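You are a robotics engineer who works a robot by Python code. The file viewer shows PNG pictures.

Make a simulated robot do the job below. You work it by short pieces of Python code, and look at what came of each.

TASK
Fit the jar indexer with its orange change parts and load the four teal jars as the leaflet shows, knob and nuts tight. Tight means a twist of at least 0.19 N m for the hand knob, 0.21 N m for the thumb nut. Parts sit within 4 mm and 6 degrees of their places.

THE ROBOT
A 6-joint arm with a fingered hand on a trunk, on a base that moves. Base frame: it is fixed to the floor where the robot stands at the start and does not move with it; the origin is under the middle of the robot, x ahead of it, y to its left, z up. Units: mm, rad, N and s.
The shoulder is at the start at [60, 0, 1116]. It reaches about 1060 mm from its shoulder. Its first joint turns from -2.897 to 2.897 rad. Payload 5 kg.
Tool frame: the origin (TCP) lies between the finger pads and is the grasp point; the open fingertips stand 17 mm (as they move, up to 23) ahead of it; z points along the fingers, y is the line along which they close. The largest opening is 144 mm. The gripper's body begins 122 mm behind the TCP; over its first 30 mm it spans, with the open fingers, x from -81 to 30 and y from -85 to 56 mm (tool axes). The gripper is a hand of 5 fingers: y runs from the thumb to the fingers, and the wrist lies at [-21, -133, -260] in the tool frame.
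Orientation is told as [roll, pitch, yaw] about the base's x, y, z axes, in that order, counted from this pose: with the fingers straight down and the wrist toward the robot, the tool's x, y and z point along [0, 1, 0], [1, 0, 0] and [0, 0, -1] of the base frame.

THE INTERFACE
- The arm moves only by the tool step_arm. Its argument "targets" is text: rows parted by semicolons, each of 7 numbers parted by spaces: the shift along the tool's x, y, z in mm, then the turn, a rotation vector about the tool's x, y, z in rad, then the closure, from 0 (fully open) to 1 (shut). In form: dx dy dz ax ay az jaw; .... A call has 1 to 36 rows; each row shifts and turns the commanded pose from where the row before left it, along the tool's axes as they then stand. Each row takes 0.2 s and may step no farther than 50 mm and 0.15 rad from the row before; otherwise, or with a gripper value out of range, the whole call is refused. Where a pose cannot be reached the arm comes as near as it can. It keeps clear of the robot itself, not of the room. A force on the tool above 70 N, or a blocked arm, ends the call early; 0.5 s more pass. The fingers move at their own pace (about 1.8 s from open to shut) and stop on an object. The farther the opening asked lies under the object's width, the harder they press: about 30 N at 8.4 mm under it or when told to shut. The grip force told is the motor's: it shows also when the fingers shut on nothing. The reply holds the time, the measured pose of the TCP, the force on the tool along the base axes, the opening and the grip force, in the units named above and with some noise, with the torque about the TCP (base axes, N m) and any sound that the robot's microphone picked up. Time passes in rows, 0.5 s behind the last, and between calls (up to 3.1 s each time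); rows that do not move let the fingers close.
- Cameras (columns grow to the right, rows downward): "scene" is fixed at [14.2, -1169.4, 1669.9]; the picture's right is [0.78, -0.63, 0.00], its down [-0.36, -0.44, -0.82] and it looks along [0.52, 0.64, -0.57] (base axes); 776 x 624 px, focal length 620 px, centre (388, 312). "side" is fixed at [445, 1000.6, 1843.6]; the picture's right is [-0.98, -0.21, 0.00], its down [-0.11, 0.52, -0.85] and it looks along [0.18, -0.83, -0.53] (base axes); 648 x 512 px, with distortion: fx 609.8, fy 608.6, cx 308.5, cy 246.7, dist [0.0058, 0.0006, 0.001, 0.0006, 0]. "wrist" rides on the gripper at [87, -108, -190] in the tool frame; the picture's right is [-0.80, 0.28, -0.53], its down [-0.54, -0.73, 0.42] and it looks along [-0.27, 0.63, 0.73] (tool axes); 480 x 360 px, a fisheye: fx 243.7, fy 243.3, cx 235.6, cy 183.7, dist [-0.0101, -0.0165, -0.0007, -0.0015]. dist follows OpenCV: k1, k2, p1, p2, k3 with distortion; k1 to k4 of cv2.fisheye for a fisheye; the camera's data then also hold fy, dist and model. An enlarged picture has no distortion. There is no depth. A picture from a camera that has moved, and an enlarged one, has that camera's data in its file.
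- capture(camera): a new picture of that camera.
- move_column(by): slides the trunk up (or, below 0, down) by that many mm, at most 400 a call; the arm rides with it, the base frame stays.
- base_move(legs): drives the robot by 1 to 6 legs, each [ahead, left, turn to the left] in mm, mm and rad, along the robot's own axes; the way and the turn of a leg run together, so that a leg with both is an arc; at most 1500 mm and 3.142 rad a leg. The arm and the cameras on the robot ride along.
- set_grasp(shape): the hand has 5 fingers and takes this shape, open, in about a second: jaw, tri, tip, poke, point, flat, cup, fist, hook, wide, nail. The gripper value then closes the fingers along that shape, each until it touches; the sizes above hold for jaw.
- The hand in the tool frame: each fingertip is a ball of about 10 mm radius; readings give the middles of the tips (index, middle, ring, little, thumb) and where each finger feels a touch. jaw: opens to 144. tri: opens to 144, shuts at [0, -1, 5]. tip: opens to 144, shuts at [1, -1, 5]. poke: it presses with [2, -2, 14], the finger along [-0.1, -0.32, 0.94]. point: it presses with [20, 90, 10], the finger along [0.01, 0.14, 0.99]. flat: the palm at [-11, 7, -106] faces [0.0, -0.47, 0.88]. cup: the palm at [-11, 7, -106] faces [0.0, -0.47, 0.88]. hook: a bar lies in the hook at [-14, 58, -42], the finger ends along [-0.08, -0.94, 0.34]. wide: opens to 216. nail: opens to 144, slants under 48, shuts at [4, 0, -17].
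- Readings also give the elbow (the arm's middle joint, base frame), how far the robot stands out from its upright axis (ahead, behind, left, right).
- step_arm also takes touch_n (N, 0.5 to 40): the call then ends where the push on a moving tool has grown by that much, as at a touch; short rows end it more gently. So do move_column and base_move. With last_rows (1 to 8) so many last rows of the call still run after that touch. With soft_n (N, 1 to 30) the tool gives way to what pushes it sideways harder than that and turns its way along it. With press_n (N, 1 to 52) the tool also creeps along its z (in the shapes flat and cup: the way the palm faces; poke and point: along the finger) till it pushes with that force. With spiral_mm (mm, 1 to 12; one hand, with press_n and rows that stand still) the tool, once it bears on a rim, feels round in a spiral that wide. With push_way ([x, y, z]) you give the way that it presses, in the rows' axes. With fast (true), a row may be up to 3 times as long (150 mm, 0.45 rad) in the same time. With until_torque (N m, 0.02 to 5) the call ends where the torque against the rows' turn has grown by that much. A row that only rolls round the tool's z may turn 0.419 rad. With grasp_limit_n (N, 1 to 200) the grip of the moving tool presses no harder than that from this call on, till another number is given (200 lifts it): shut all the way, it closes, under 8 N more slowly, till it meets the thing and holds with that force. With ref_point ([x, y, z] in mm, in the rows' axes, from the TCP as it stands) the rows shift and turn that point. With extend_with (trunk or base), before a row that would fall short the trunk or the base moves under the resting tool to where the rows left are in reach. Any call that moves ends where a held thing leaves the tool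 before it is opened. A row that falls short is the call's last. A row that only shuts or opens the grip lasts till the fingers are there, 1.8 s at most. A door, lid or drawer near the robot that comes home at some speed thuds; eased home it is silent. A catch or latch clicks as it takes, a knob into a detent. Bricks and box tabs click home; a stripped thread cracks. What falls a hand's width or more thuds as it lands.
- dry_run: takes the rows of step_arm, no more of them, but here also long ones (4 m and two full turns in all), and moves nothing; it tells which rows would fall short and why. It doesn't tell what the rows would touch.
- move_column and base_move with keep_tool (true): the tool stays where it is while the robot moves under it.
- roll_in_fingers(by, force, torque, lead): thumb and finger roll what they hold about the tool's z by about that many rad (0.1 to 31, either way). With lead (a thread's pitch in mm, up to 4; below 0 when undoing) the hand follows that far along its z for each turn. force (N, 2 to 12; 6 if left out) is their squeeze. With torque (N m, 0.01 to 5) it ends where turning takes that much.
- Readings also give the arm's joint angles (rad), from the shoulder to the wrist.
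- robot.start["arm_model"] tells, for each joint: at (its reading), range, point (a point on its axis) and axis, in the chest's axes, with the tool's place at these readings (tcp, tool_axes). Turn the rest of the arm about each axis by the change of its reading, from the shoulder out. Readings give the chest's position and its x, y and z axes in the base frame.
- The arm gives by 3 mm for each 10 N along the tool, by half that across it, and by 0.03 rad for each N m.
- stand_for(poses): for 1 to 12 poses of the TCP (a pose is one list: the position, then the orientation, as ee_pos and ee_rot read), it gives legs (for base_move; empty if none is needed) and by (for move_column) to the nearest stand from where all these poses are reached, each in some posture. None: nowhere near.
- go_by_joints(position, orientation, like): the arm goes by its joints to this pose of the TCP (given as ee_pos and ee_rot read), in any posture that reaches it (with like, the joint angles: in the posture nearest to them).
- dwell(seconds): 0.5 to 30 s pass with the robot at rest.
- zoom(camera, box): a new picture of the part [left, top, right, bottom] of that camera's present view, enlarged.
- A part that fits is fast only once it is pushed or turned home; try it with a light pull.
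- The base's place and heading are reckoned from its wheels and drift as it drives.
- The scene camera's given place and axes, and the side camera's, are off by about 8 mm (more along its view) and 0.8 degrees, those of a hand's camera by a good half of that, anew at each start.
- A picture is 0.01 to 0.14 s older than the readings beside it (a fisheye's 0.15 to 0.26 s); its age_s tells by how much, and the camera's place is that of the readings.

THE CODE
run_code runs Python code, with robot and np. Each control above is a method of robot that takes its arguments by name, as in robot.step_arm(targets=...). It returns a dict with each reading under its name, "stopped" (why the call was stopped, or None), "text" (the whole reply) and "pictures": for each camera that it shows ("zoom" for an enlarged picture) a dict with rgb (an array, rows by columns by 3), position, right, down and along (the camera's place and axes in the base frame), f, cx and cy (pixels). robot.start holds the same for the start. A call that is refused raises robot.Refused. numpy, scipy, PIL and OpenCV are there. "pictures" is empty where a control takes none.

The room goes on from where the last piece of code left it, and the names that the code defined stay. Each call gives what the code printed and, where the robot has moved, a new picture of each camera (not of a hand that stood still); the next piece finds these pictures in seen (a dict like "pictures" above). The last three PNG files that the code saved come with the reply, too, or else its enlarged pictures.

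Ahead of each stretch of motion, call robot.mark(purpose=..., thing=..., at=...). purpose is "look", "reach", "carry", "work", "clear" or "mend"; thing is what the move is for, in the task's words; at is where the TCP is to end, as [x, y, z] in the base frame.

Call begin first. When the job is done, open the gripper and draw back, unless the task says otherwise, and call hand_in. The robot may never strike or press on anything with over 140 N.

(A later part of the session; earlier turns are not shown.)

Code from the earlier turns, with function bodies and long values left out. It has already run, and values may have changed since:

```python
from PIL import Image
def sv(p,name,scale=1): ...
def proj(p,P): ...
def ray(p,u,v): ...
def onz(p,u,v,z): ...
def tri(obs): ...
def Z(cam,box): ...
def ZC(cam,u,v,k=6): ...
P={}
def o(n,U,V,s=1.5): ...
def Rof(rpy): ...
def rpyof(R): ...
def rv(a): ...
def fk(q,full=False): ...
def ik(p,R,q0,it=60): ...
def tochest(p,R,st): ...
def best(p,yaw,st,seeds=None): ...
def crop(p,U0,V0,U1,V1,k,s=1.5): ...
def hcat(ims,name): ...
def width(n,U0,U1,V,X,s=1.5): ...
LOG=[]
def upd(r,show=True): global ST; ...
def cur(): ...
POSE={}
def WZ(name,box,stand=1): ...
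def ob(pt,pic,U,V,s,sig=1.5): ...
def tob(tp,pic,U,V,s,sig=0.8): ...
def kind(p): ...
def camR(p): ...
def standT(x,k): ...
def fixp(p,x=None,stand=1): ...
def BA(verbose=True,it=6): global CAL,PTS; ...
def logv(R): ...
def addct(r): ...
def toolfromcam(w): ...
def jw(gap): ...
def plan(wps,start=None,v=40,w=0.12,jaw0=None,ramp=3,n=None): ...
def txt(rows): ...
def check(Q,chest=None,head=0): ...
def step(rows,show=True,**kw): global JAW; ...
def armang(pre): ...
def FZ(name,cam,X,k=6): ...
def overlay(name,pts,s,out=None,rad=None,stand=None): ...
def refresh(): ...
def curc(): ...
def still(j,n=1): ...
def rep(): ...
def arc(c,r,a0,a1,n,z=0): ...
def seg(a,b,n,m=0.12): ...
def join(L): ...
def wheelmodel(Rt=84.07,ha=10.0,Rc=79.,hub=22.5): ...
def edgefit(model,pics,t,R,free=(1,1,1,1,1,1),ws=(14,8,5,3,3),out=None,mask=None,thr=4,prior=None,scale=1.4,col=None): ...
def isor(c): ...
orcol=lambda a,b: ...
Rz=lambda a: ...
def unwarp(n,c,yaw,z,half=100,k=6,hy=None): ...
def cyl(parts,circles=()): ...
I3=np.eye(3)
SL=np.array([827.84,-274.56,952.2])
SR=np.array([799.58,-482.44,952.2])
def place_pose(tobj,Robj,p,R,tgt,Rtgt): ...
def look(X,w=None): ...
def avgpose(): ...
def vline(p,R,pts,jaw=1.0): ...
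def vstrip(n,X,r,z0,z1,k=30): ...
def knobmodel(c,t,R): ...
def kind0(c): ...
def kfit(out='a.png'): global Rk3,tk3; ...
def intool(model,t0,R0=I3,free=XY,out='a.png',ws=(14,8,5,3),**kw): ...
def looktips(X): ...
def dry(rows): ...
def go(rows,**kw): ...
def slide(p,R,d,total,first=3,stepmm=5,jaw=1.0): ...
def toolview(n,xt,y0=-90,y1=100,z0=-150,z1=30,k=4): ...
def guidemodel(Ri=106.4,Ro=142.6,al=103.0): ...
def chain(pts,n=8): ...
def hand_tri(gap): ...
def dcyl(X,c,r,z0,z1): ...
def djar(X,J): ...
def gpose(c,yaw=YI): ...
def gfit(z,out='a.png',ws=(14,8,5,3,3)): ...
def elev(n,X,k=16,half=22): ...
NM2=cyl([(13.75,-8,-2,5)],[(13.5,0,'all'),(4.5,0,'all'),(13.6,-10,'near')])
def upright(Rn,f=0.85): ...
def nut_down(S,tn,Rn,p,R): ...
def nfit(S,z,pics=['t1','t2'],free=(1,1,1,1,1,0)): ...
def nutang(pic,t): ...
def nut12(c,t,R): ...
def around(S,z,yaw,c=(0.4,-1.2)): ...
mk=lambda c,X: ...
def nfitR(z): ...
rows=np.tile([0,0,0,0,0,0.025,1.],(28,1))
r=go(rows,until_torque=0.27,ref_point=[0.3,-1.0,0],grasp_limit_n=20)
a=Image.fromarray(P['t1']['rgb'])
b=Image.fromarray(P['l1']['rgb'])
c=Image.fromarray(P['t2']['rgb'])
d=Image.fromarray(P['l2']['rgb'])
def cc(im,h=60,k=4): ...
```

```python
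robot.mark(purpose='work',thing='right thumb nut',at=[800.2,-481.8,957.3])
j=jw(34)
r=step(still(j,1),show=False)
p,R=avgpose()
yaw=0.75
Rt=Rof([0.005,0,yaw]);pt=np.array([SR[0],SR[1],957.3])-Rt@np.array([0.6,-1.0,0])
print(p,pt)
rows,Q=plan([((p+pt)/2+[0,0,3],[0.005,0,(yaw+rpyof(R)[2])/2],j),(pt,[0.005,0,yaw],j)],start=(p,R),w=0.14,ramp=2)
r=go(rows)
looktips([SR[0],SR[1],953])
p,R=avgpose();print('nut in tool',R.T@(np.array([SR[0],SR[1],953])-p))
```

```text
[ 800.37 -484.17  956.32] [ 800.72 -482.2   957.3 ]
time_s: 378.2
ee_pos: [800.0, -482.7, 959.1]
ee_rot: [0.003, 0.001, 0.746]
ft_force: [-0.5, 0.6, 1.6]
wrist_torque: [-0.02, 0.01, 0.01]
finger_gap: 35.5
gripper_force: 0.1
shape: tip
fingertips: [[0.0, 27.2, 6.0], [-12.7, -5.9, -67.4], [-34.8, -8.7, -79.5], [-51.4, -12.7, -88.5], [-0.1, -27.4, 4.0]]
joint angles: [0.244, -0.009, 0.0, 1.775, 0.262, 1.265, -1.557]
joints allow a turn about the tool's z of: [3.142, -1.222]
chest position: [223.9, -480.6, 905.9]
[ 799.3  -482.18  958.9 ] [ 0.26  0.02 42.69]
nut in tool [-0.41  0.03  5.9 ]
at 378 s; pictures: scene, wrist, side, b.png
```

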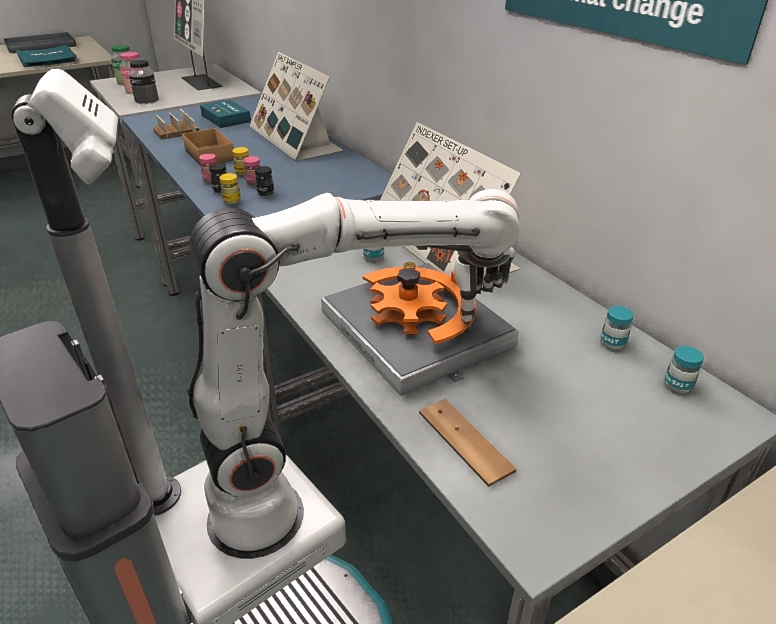

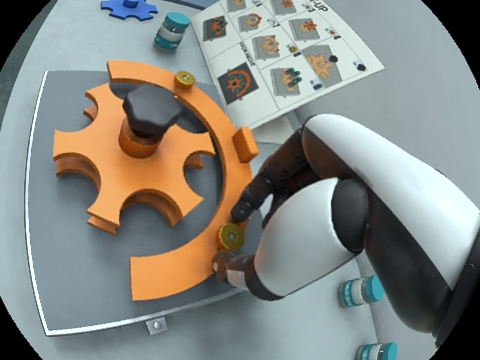

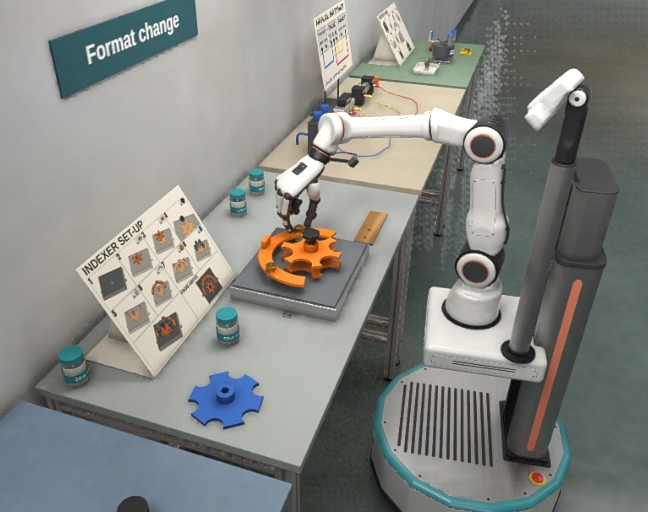

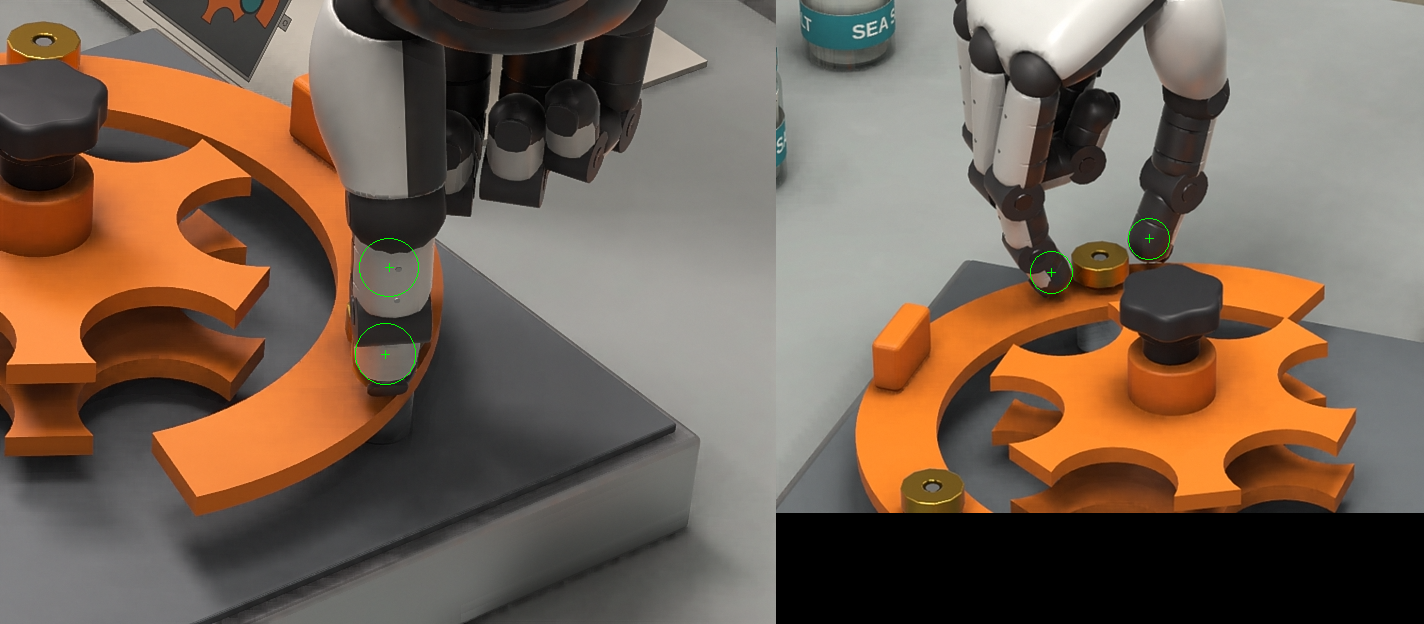

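```python
j=jw(34)
rows=np.vstack([[-0.5,0.4,1.2,0,0,0,j],[-0.4,0.4,1.0,0,0,0,j],still(j,1),still(1,5)])
r=go(rows,grasp_limit_n=20)
```

```text
time_s: 380.9
ee_pos: [800.9, -482.4, 956.7]
ee_rot: [0.007, 0.0, 0.743]
ft_force: [0.2, 0.0, 0.3]
mean force: [0.33, 0.26, 0.91]
wrist_torque: [0.01, -0.04, -0.01]
finger_gap: 22.6
gripper_force: 18.3
shape: tip
fingertips: [[1.3, 18.5, 5.3], [-11.3, -4.1, -79.6], [-35.5, -7.7, -89.6], [-51.9, -9.5, -97.0], [0.6, -24.0, 3.6]]
touch: [[2.1, 12.5, 6.4], -, -, -, [-0.9, -15.2, 3.7]]
joint angles: [0.244, -0.005, 0.0, 1.775, 0.264, 1.26, -1.553]
joints allow a turn about the tool's z of: [3.142, -1.222]
chest position: [223.9, -480.5, 905.9]
at 381 s; pictures: scene, wrist, side
```

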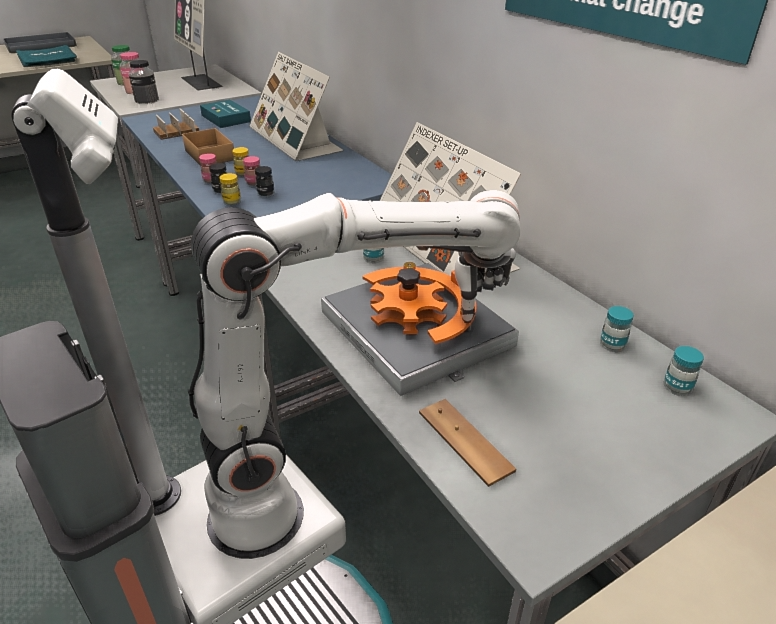

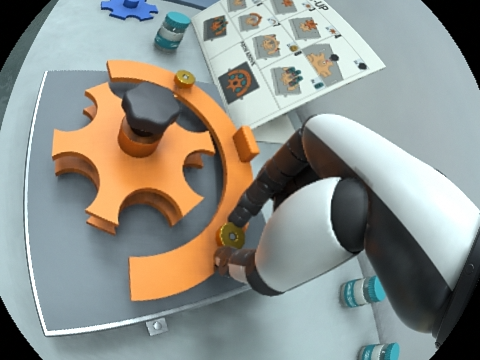

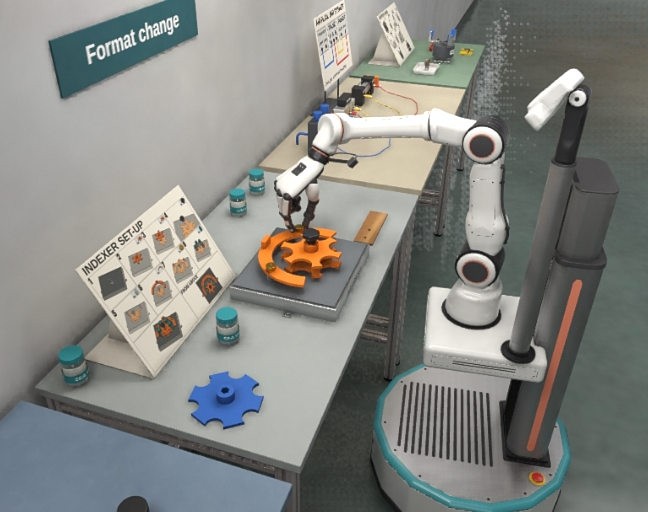

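```python
rows=np.tile([0,0,0,0,0,0.035,1.],(36,1))
r=go(rows,until_torque=0.27,ref_point=[0.7,-1.4,0])
print(r['stopped'])
```

```text
time_s: 388.4
ee_pos: [800.1, -484.9, 955.5]
ee_rot: [-0.001, 0.005, -0.518]
ft_force: [-2.6, -1.6, 0.5]
wrist_torque: [-0.03, 0.01, 0.0]
finger_gap: 23.1
gripper_force: 20.6
shape: tip
fingertips: [[1.5, 18.5, 5.3], [-12.1, -3.0, -83.7], [-36.0, -5.7, -92.6], [-52.6, -6.4, -99.5], [0.1, -23.3, 4.7]]
touch: [[1.5, 12.2, 5.0], -, -, -, [0.3, -14.7, 3.9]]
joint angles: [-0.112, -0.155, 0.0, 1.93, -0.75, 1.031, 0.567]
joints allow a turn about the tool's z of: [1.92, -2.443]
chest position: [223.6, -480.4, 905.9]
None
at 388 s; pictures: scene, wrist, side
```

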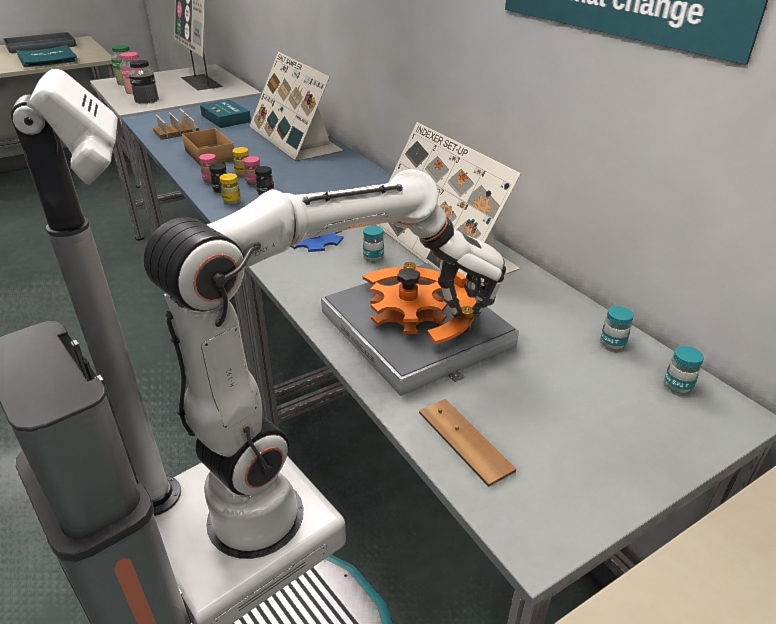

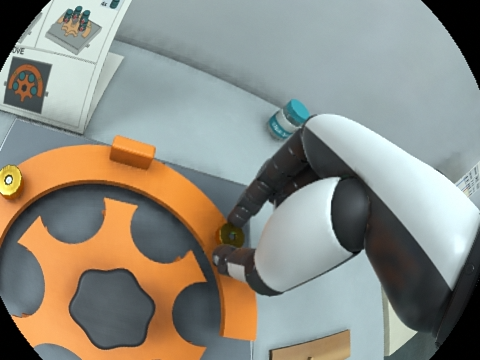

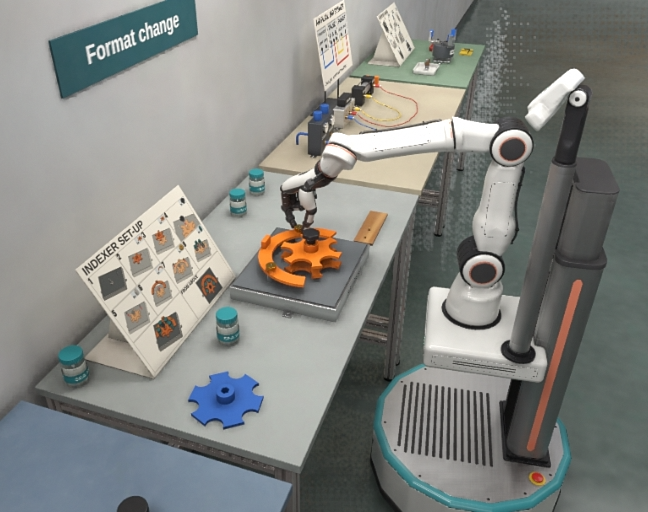

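```python
old1=P['t1']
look([SR[0],SR[1],953])
ims=[cc(Image.fromarray(x['rgb']),45,5) for x in (old1,P['t1'],P['l1'])]
hcat(ims,'b.png')
ims=[cc(Image.fromarray(x['rgb']),45,5) for x in (P['t2'],P['l2'])]
hcat(ims,'c.png')
t_,R_=edgefit(NM2,['t2'],[SR[0],SR[1],953.3],I3,free=(0,0,1,0,0,0),ws=(8,6,4,3,3),out='a.png');print(t_)
t_,R_=edgefit(NM2,['l2'],[SL[0],SL[1],953.3],I3,free=(0,0,1,0,0,0),ws=(8,6,4,3,3),out='a.png');print(t_)
t_,R_=edgefit(NM2,['t1'],[SR[0],SR[1],953.3],I3,free=(0,0,1,0,0,0),ws=(8,6,4,3,3),out='a.png');print(t_)
```

```text
fit [ 799.58 -482.44  953.4 ] rpy [0. 0. 0.] n [107] med [0.24]
[ 799.58 -482.44  953.4 ]
fit [ 827.84 -274.56  953.3 ] rpy [0. 0. 0.] n [129] med [0.22]
[ 827.84 -274.56  953.3 ]
fit [ 799.58 -482.44  953.62] rpy [0. 0. 0.] n [105] med [0.17]
[ 799.58 -482.44  953.62]
at 388 s; pictures: b.png, c.png, a.png
```

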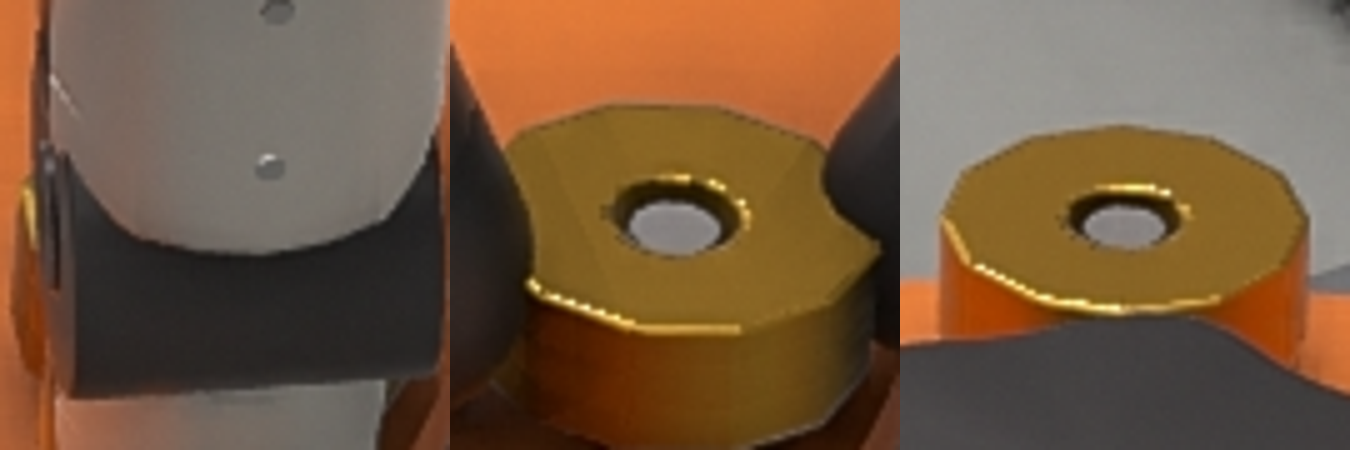

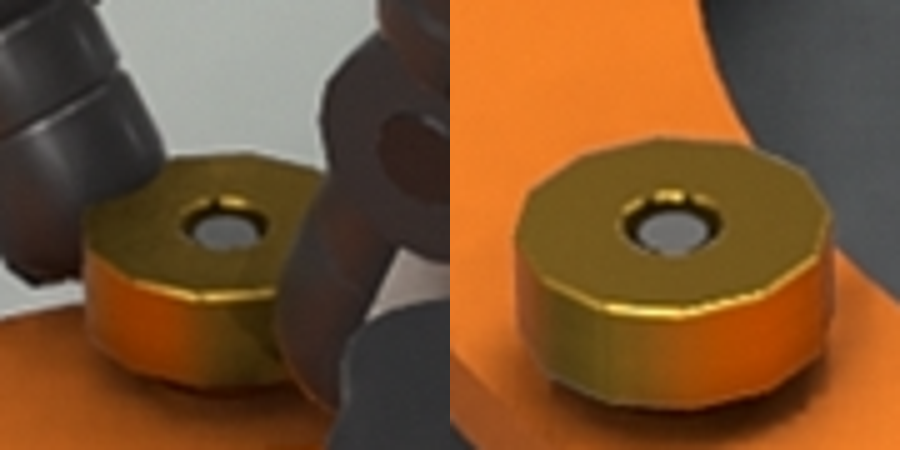

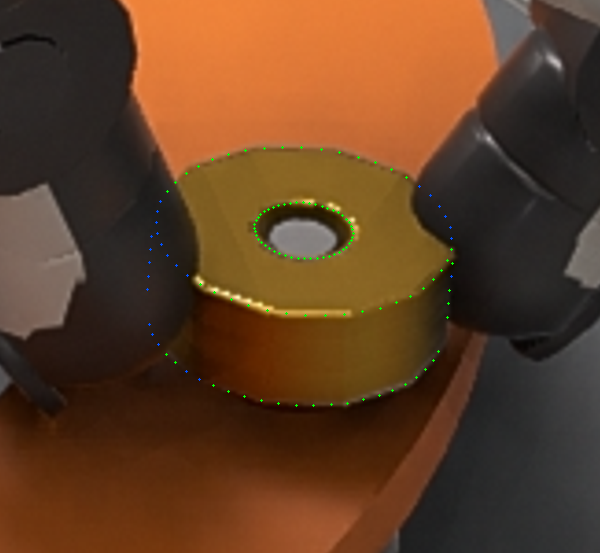

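```python
rows=np.tile([0,0,0,0,0,0.03,1.],(36,1))
r=go(rows,until_torque=0.27,ref_point=[0.8,-1.3,0])
print(r['stopped'])
```

```text
time_s: 395.8
ee_pos: [799.0, -484.4, 955.8]
ee_rot: [-0.003, -0.001, -1.593]
ft_force: [-2.0, 1.5, -0.4]
wrist_torque: [-0.02, -0.04, 0.05]
finger_gap: 23.6
gripper_force: 19.8
shape: tip
fingertips: [[2.0, 17.5, 5.0], [-12.1, -3.0, -83.7], [-36.0, -5.7, -92.6], [-52.6, -6.4, -99.5], [1.1, -20.7, 3.0]]
touch: [[1.9, 11.2, 4.5], -, -, -, [1.3, -14.5, 2.5]]
joint angles: [-0.257, 0.182, 0.0, 1.559, -1.255, 1.955, 1.255]
joints allow a turn about the tool's z of: [0.698, -3.491]
chest position: [224.0, -480.1, 905.9]
None
at 396 s; pictures: scene, wrist, side
```

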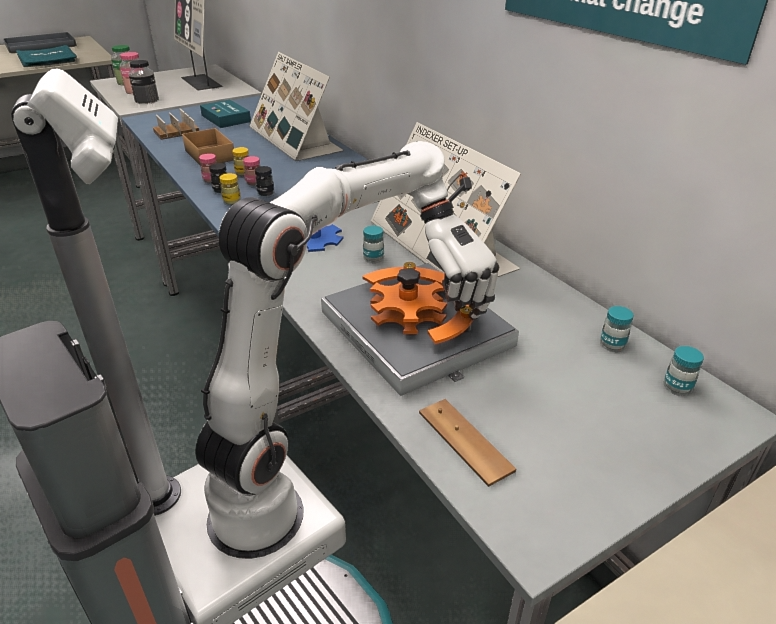

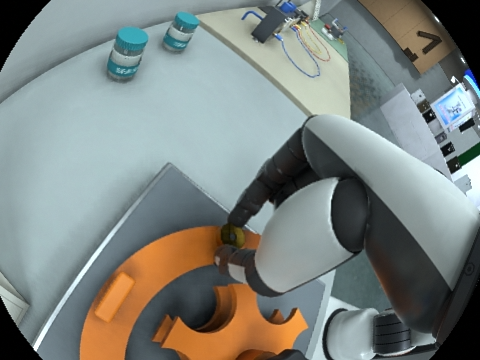

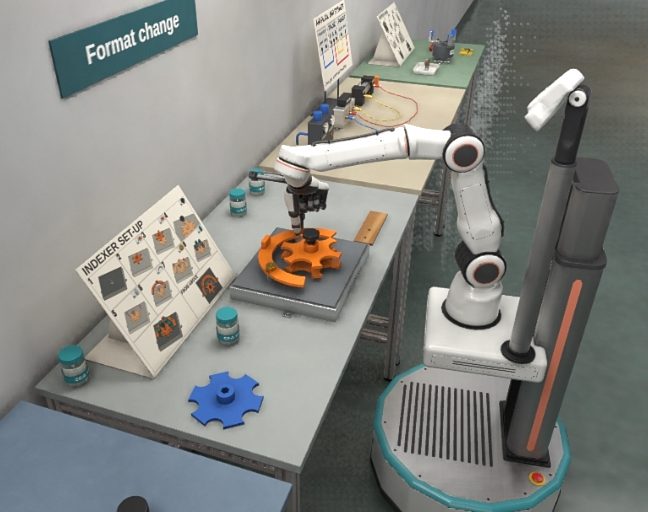

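```python
prev1=P['t1'];prev2=P['t2']
look([SR[0],SR[1],953])
t_,R_=edgefit(NM2,['t1'],[SR[0],SR[1],953.3],I3,free=(0,0,1,0,0,0),ws=(8,6,4,3,3),out='a.png');print(t_)
hcat([cc(Image.fromarray(x['rgb']),55,5) for x in (prev1,P['t1'])],'b.png')
for L in LOG:
    for l in L['text'].split('\n'):
        if 'sound' in l or 'roll' in l or 'crack' in l: print(L['time_s'],l)
print([k for k in LOG[-1].keys()])
```

```text
fit [ 799.58 -482.44  953.38] rpy [0. 0. 0.] n [103] med [0.24]
[ 799.58 -482.44  953.38]
72.7 fingers rolled: 6.301
137.2 fingers rolled: 9.39
234.2 fingers rolled: 6.301
268.6 fingers rolled: 10.629
357.8 fingers rolled: 16.476
['stopped', 'text', 'time_s', 'ee_pos', 'ee_rot', 'ft_force', 'wrist_torque', 'finger_gap', 'gripper_force', 'shape', 'fingertips', 'touch', 'joint angles', 'elbow', "joints allow a turn about the tool's z of", 'trunk travel left (down, up)', 'robot x, y, heading', 'stands out', 'chest position', 'chest axes']
at 396 s; pictures: a.png, b.png
```

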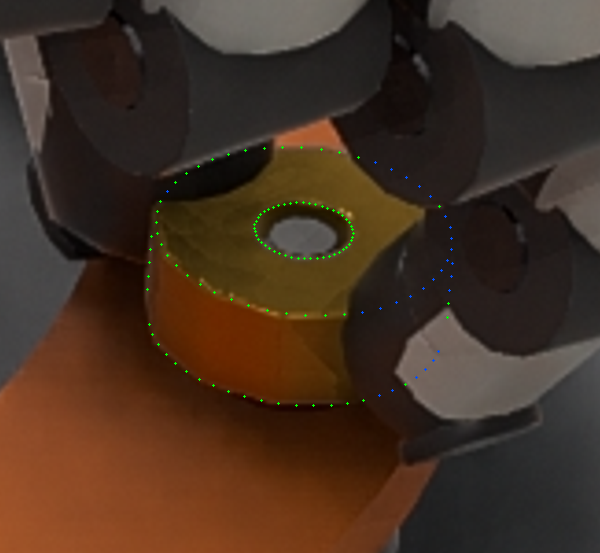

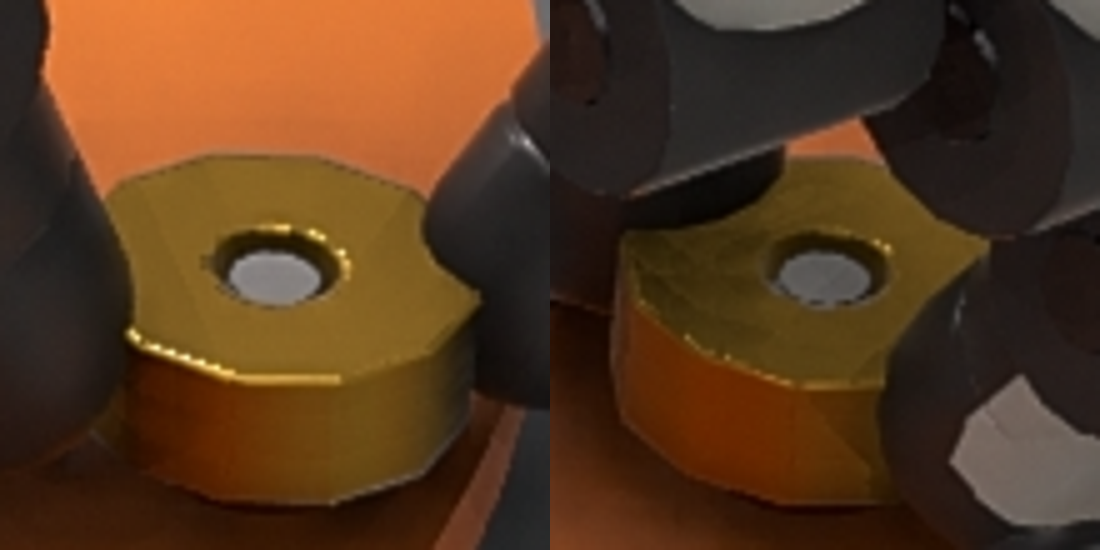

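```python
def avgT(n=12):
    T=[];F=[]
    for i in range(n):
        d=robot.dry_run(targets='0 0 0 0 0 0 1') if False else robot.capture(camera='wrist')
        if 'wrist_torque' not in d: return list(d.keys())
        T.append(d['wrist_torque']);F.append(d['ft_force'])
    return np.mean(T,0),np.mean(F,0)
print(avgT())
FZ('l1','scene',[SL[0],SL[1],953]);
t_,R_=edgefit(NM2,['l1'],[SL[0],SL[1],953.3],I3,free=(0,0,1,0,0,0),ws=(8,6,4,3,3),out='a.png');print(t_)
```

```text
['stopped', 'text', 'taken', 'pictures']
fit [ 827.84 -274.56  953.36] rpy [0. 0. 0.] n [109] med [0.19]
[ 827.84 -274.56  953.36]
at 396 s; pictures: a.png
```

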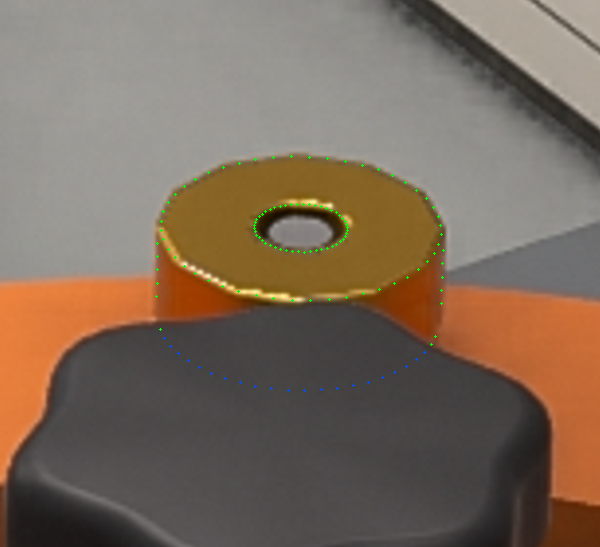

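```python
rows=np.tile([0,0,0,0,0,0.025,1.],(23,1))
r=go(rows,until_torque=0.25,ref_point=[1.3,-1.5,0])
print(r['stopped'])
```

```text
time_s: 400.5
ee_pos: [799.4, -482.7, 956.9]
ee_rot: [-0.002, -0.003, -2.164]
ft_force: [-3.1, 0.3, -1.2]
wrist_torque: [-0.02, 0.03, 0.16]
finger_gap: 19.0
gripper_force: 19.9
shape: tip
fingertips: [[2.3, 15.7, 4.5], [-12.1, -3.0, -83.7], [-36.0, -5.7, -92.6], [-52.6, -7.2, -100.3], [0.0, -19.5, 4.0]]
touch: [[1.4, 11.6, 5.2], -, -, -, [1.2, -14.6, 3.6]]
joint angles: [-0.208, 0.394, 0.0, 1.272, -1.457, 2.51, 1.311]
joints allow a turn about the tool's z of: [0.175, -4.014]
chest position: [224.2, -480.2, 905.9]
None
at 401 s; pictures: scene, wrist, side
```

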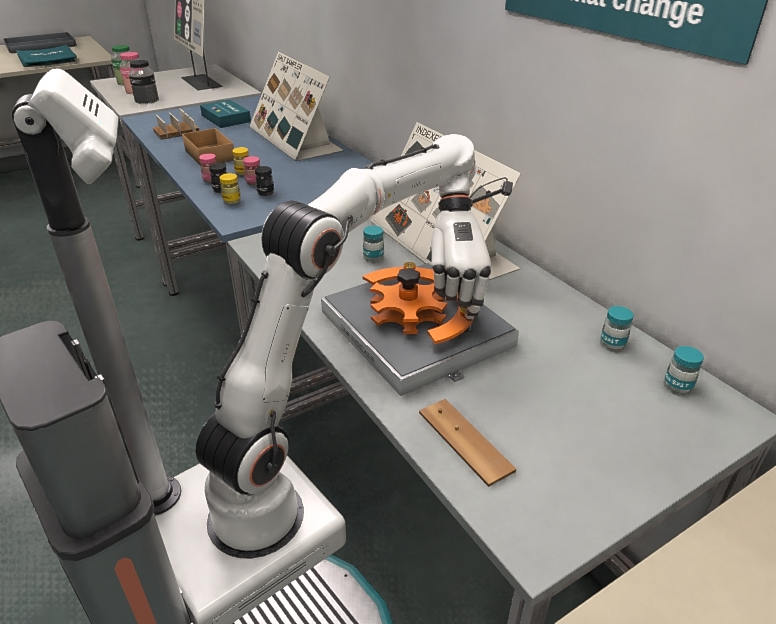

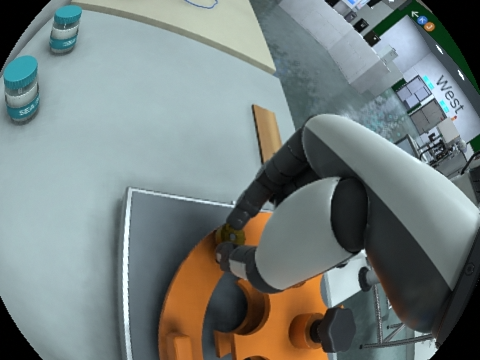

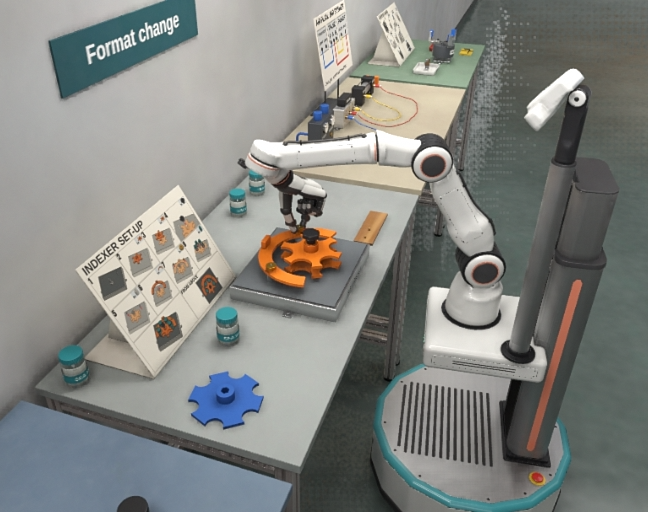

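```python
robot.mark(purpose='work',thing='right thumb nut',at=[800.7,-482.8,957.0])
j=jw(34)
r=step(still(j,2),show=True)
p,R=avgpose()
yaw=0.45
Rt=Rof([0.005,0,yaw]);pt=np.array([SR[0],SR[1],957.0])-Rt@np.array([0.6,-1.0,0])
print(p,pt)
rows,Q=plan([((p+pt)/2+[0,0,3],[0.002,0,(yaw+rpyof(R)[2])/2],j),(pt,[0.005,0,yaw],j)],start=(p,R),w=0.14,ramp=2)
r=go(rows)
looktips([SR[0],SR[1],953])
p,R=avgpose();print('nut in tool',R.T@(np.array([SR[0],SR[1],953])-p))
```

```text
time_s: 402.1
ee_pos: [799.5, -482.6, 956.9]
ee_rot: [-0.004, -0.002, -2.168]
ft_force: [-0.1, 0.0, 2.0]
mean force: [-0.25, 0.15, 0.52]
wrist_torque: [0.04, -0.03, -0.01]
finger_gap: 36.6
gripper_force: 0.1
shape: tip
fingertips: [[0.7, 27.4, 6.0], [-12.2, -5.5, -67.4], [-36.4, -8.9, -78.1], [-52.4, -11.2, -88.1], [0.2, -27.9, 4.1]]
joint angles: [-0.206, 0.396, 0.0, 1.271, -1.457, 2.513, 1.312]
joints allow a turn about the tool's z of: [0.175, -4.014]
chest position: [224.2, -480.2, 905.9]
[ 800.21 -483.12  956.66] [ 800.74 -482.55  957.  ]
time_s: 406.5
ee_pos: [797.8, -483.2, 957.4]
ee_rot: [0.005, -0.003, 0.446]
ft_force: [-0.4, 0.6, 0.9]
wrist_torque: [0.04, 0.0, 0.02]
finger_gap: 36.0
gripper_force: 0.0
shape: tip
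fingertips: [[-0.2, 27.4, 5.0], [-12.2, -5.5, -67.4], [-35.5, -10.1, -79.3], [-51.3, -12.2, -88.5], [0.2, -27.9, 4.1]]
joint angles: [0.197, -0.106, 0.0, 1.883, 0.216, 1.033, -1.141]
joints allow a turn about the tool's z of: [2.793, -1.396]
chest position: [223.9, -480.5, 905.9]
[ 798.09 -483.28  957.42] [ 0.28 -0.25 25.52]
nut in tool [0.1  1.69 4.43]
at 406 s; pictures: scene, wrist, side, b.png
```

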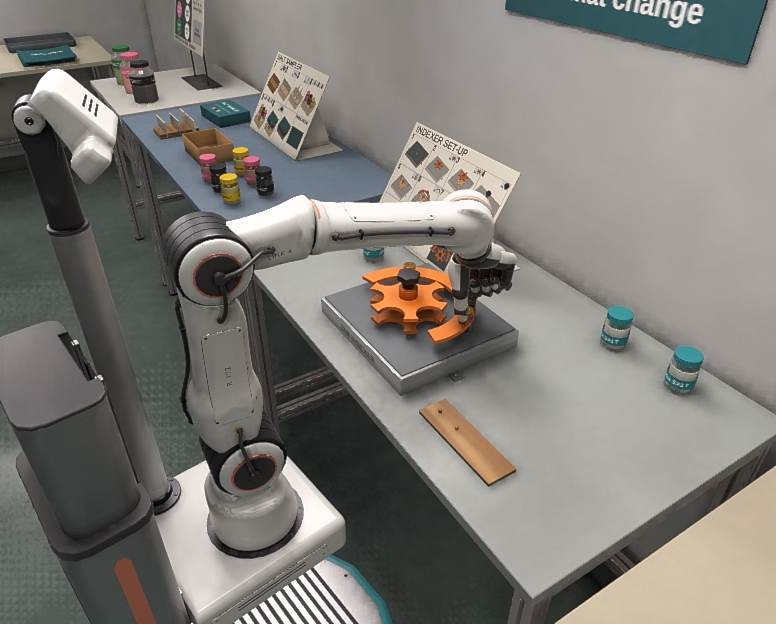

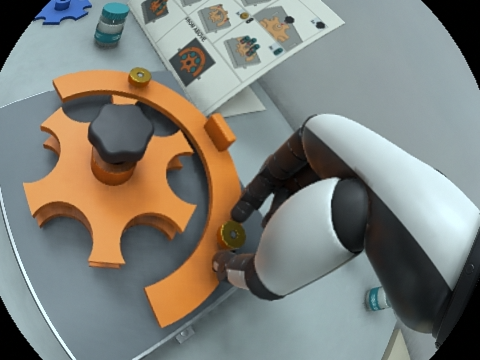

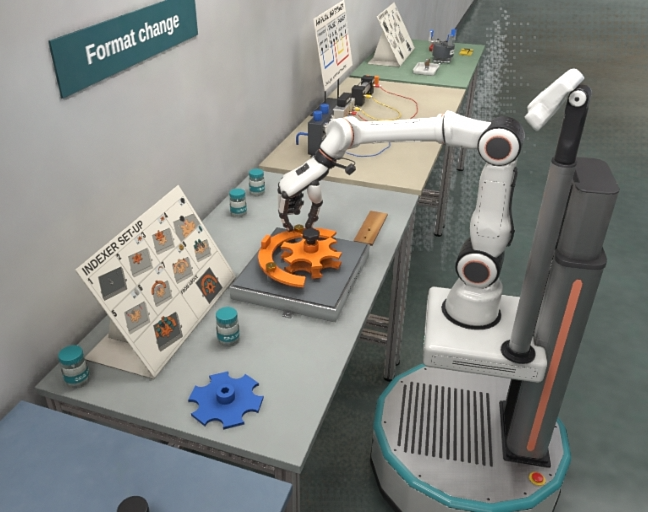

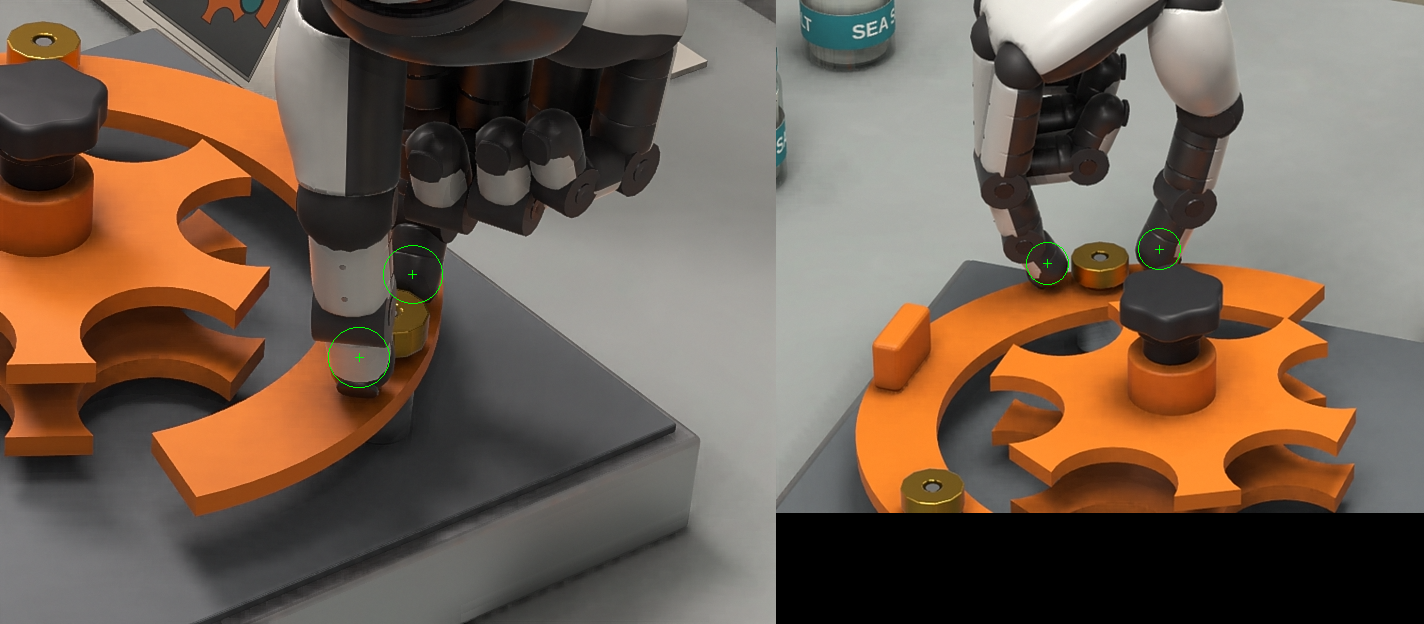

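```python
j=jw(34)
rows=np.vstack([[-0.2,1.3,0.4,0,0,0,j],[-0.2,1.3,0.4,0,0,0,j],[0,0,0.3,0,0,0,1],[0,0,0.4,0,0,0,1],still(1,4)])
r=go(rows,grasp_limit_n=20)
F=np.array(r['ft_force'])
nail=any(t is not None and t[2]>11 for t in r['touch'])
if np.linalg.norm(F)<4 and not nail and r['gripper_force']>15:
    rows=np.tile([0,0,0,0,0,0.025,1.],(30,1))
    r=go(rows,until_torque=0.3,ref_point=[0.7,-1.2,0])
    print(r['stopped'])
```

```text
time_s: 409.4
ee_pos: [800.5, -483.3, 955.9]
ee_rot: [0.008, -0.005, 0.44]
ft_force: [-0.9, -1.4, 1.8]
mean force: [-1.05, -1.09, 2.79]
wrist_torque: [-0.05, 0.05, 0.01]
finger_gap: 17.5
gripper_force: 20.3
shape: tip
fingertips: [[1.9, 15.4, 4.1], [-11.4, -5.4, -82.6], [-35.5, -8.4, -91.9], [-51.1, -8.8, -98.4], [-1.2, -18.1, 2.4]]
touch: [[1.8, 11.5, 5.3], -, -, -, [-0.1, -13.8, 4.5]]
joint angles: [0.195, -0.101, 0.0, 1.881, 0.22, 1.028, -1.134]
joints allow a turn about the tool's z of: [2.793, -1.396]
chest position: [223.5, -480.6, 905.9]
time_s: 415.7
ee_pos: [801.2, -483.2, 957.8]
ee_rot: [0.01, 0.0, -0.298]
ft_force: [3.1, 1.1, 1.9]
wrist_torque: [-0.05, 0.1, 0.14]
finger_gap: 12.2
gripper_force: 19.5
shape: tip
fingertips: [[1.1, 16.2, 5.7], [-12.4, -3.8, -84.5], [-34.8, -6.4, -92.7], [-52.8, -8.0, -100.5], [-6.0, -17.6, 4.2]]
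touch: [[-0.6, 11.2, 5.6], -, -, -, [-3.7, -13.6, 4.0]]
joint angles: [-0.038, -0.187, 0.0, 1.96, -0.513, 0.892, 0.246]
joints allow a turn about the tool's z of: [2.094, -2.269]
chest position: [223.6, -480.3, 905.9]
None
at 416 s; pictures: scene, wrist, side
```

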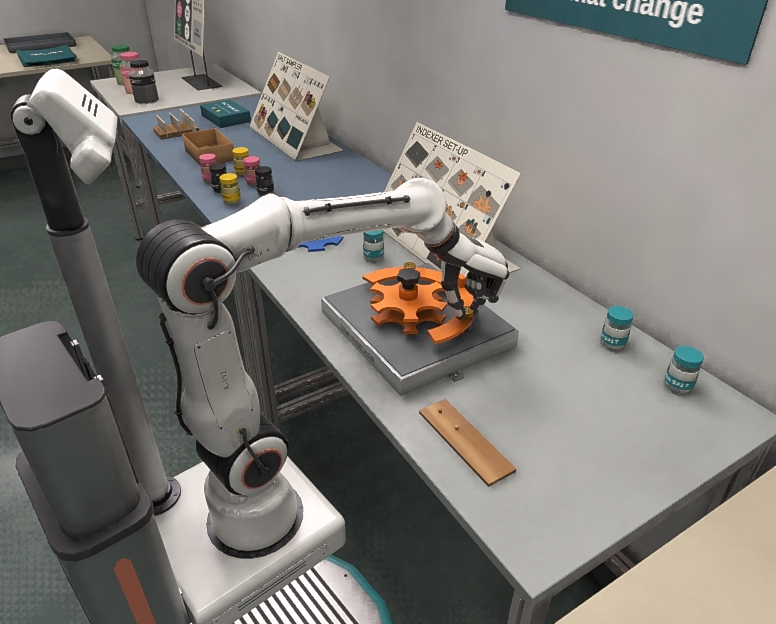

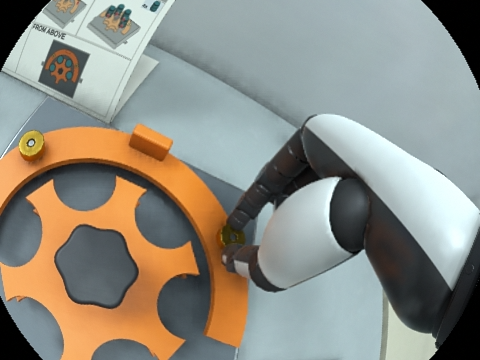

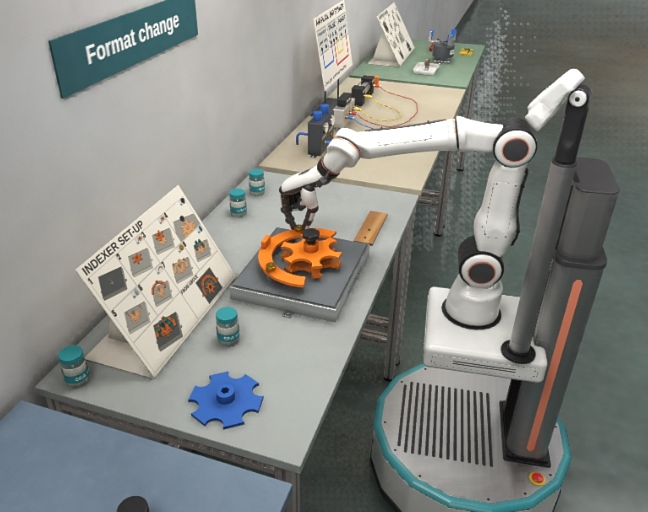

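```python
look([SR[0],SR[1],953])
hcat([cc(Image.fromarray(P['t1']['rgb']),150,2),cc(Image.fromarray(P['t2']['rgb']),150,2),Image.fromarray(P['t3']['rgb'])],'b.png')
t_,R_=edgefit(NM2,['t1'],[SR[0],SR[1],953.3],I3,free=(0,0,1,0,0,0),ws=(8,6,4,3,3),out='a.png');print(t_)
```

```text
fit [ 799.58 -482.44  953.31] rpy [0. 0. 0.] n [91] med [0.17]
[ 799.58 -482.44  953.31]
at 416 s; pictures: b.png, a.png
```

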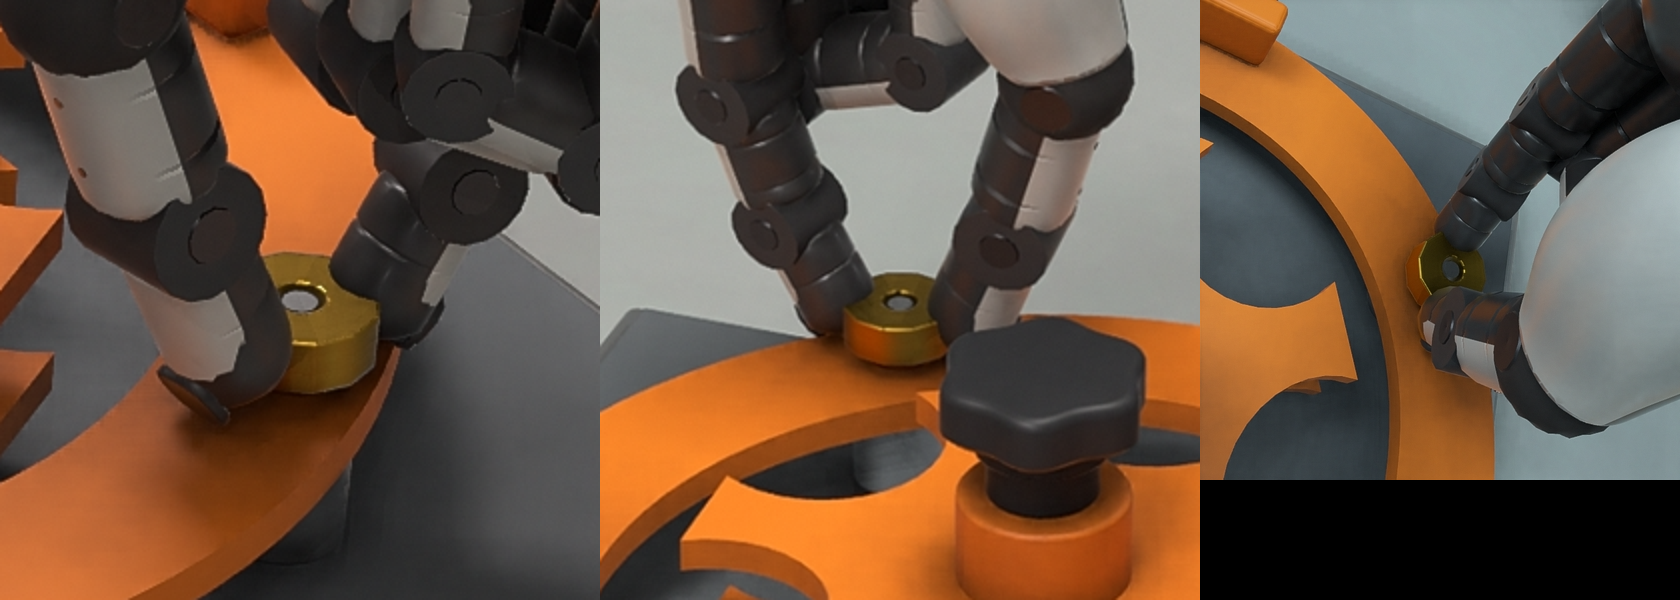

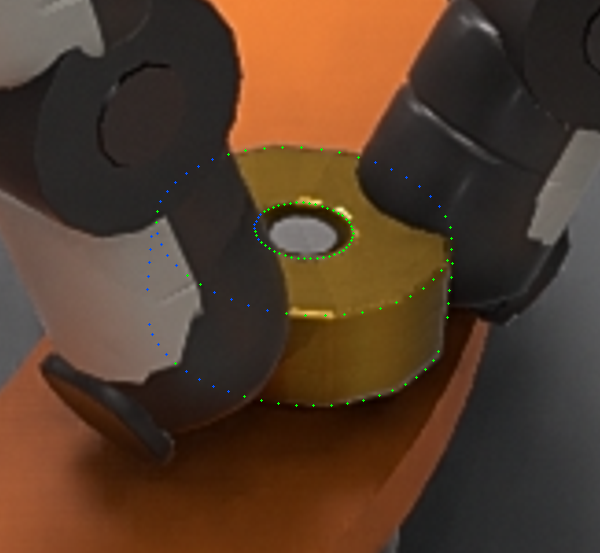

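```python
import os,glob
d=robot.capture(camera='scene');print(d['text']);print(d['taken'])
for root in ['/workdir','/workdir/runs','/workdir/runs/start0']:
    try: print(root,os.listdir(root)[:30])
    except Exception as e: print(root,e)
```

```text
taken

/workdir ['pics', 'runs']
/workdir/runs ['start0']
/workdir/runs/start0 ['now.json', '.link', '.new', 'a.png', '.mark', 'c.png', '.shown', 'printed.txt', 'pics', 'b.png']
at 416 s; pictures: none, as the robot has not moved
```

```python
fs=sorted(glob.glob('/workdir/runs/start0/pics/*.png'),key=os.path.getmtime)[-60:]
print([(os.path.basename(f),Image.open(f).size) for f in fs])
print(Image.open(fs[-3]).info)
```

```text
[('152_wrist.png', (480, 360)), ('093_zoom.png', (648, 513)), ('414_wrist.png', (480, 360)), ('214_wrist.png', (480, 360)), ('013_zoom.png', (776, 624)), ('025_zoom.png', (648, 513)), ('136_zoom.png', (648, 513)), ('283_scene.png', (776, 624)), ('300_wrist.png', (480, 360)), ('475_side.png', (648, 512)), ('132_zoom.png', (480, 480)), ('256_wrist.png', (480, 360)), ('185_zoom.png', (480, 480)), ('003_zoom.png', (648, 513)), ('203_scene.png', (776, 624)), ('345_zoom.png', (648, 513)), ('513_zoom.png', (480, 480)), ('251_wrist.png', (480, 360)), ('146_scene.png', (776, 624)), ('220_wrist.png', (480, 360)), ('368_zoom.png', (776, 624)), ('017_zoom.png', (776, 624)), ('062_wrist.png', (480, 360)), ('441_wrist.png', (480, 360)), ('316_wrist.png', (480, 360)), ('034_zoom.png', (648, 513)), ('217_zoom.png', (776, 624)), ('481_side.png', (648, 512)), ('002_zoom.png', (776, 624)), ('117_wrist.png', (480, 360)), ('107_side.png', (648, 512)), ('240_wrist.png', (480, 360)), ('298_zoom.png', (776, 624)), ('202_zoom.png', (480, 480)), ('365_scene.png', (776, 624)), ('019_zoom.png', (776, 624)), ('209_zoom.png',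 (480, 480)), ('355_zoom.png', (648, 513)), ('315_wrist.png', (480, 360)), ('015_zoom.png', (648, 513)), ('124_zoom.png', (776, 624)), ('231_zoom.png', (648, 513)), ('305_zoom.png', (480, 480)), ('394_zoom.png', (480, 480)), ('267_side.png', (648, 512)), ('357_side.png', (648, 512)), ('195_wrist.png', (480, 360)), ('293_wrist.png', (480, 360)), ('435_scene.png', (776, 624)), ('000_side.png', (648, 512)), ('332_wrist.png', (480, 360)), ('463_zoom.png', (480, 480)), ('432_zoom.png', (776, 624)), ('244_wrist.png', (480, 360)), ('086_zoom.png', (776, 624)), ('294_zoom.png', (776, 624)), ('149_zoom.png', (776, 624)), ('389_scene.png', (776, 624)), ('510_side.png', (648, 512)), ('297_side.png', (648, 512))]
{}
at 416 s; pictures: none, as the robot has not moved
```

```python
fs=sorted(glob.glob('/workdir/runs/start0/pics/*_zoom.png'))
fs=[f for f in fs if int(os.path.basename(f)[:3])>=440]
print([(os.path.basename(f),Image.open(f).size) for f in fs])
```

```text
[('444_zoom.png', (776, 624)), ('445_zoom.png', (648, 513)), ('446_zoom.png', (480, 480)), ('455_zoom.png', (776, 624)), ('456_zoom.png', (648, 513)), ('457_zoom.png', (480, 480)), ('461_zoom.png', (776, 624)), ('462_zoom.png', (648, 513)), ('463_zoom.png', (480, 480)), ('464_zoom.png', (776, 624)), ('465_zoom.png', (648, 513)), ('470_zoom.png', (776, 624)), ('471_zoom.png', (648, 513)), ('472_zoom.png', (480, 480)), ('482_zoom.png', (776, 624)), ('483_zoom.png', (648, 513)), ('484_zoom.png', (480, 480)), ('488_zoom.png', (776, 624)), ('489_zoom.png', (648, 513)), ('490_zoom.png', (480, 480)), ('492_zoom.png', (776, 624)), ('500_zoom.png', (776, 624)), ('501_zoom.png', (648, 513)), ('502_zoom.png', (480, 480)), ('511_zoom.png', (776, 624)), ('512_zoom.png', (648, 513)), ('513_zoom.png', (480, 480))]
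at 416 s; pictures: none, as the robot has not moved
```

```python
def ld(n,ref):
    q=dict(P[ref]);q['rgb']=np.array(Image.open('/workdir/runs/start0/pics/%d_zoom.png'%n).convert('RGB'));P['tmp']=q;POSE['tmp']=POSE[ref];return 'tmp'
row1=[unwarp(ld(n,'t1'),SR,0,953.2,half=17,k=9) for n in (455,461,482,488,500,511)]
row2=[unwarp(ld(n,'t2'),SR,0,953.2,half=17,k=9) for n in (456,462,483,489,501,512)]
W=row1[0].width;im=Image.new('RGB',(W*6,W*2))
for i in range(6): im.paste(row1[i],(i*W,0));im.paste(row2[i],(i*W,W))
im.save('a.png')
hcat([cc(Image.fromarray(P[ld(n,'t2')]['rgb']),40,8) for n in (501,512)],'b.png')
```

```text
at 416 s; pictures: a.png, b.png
```

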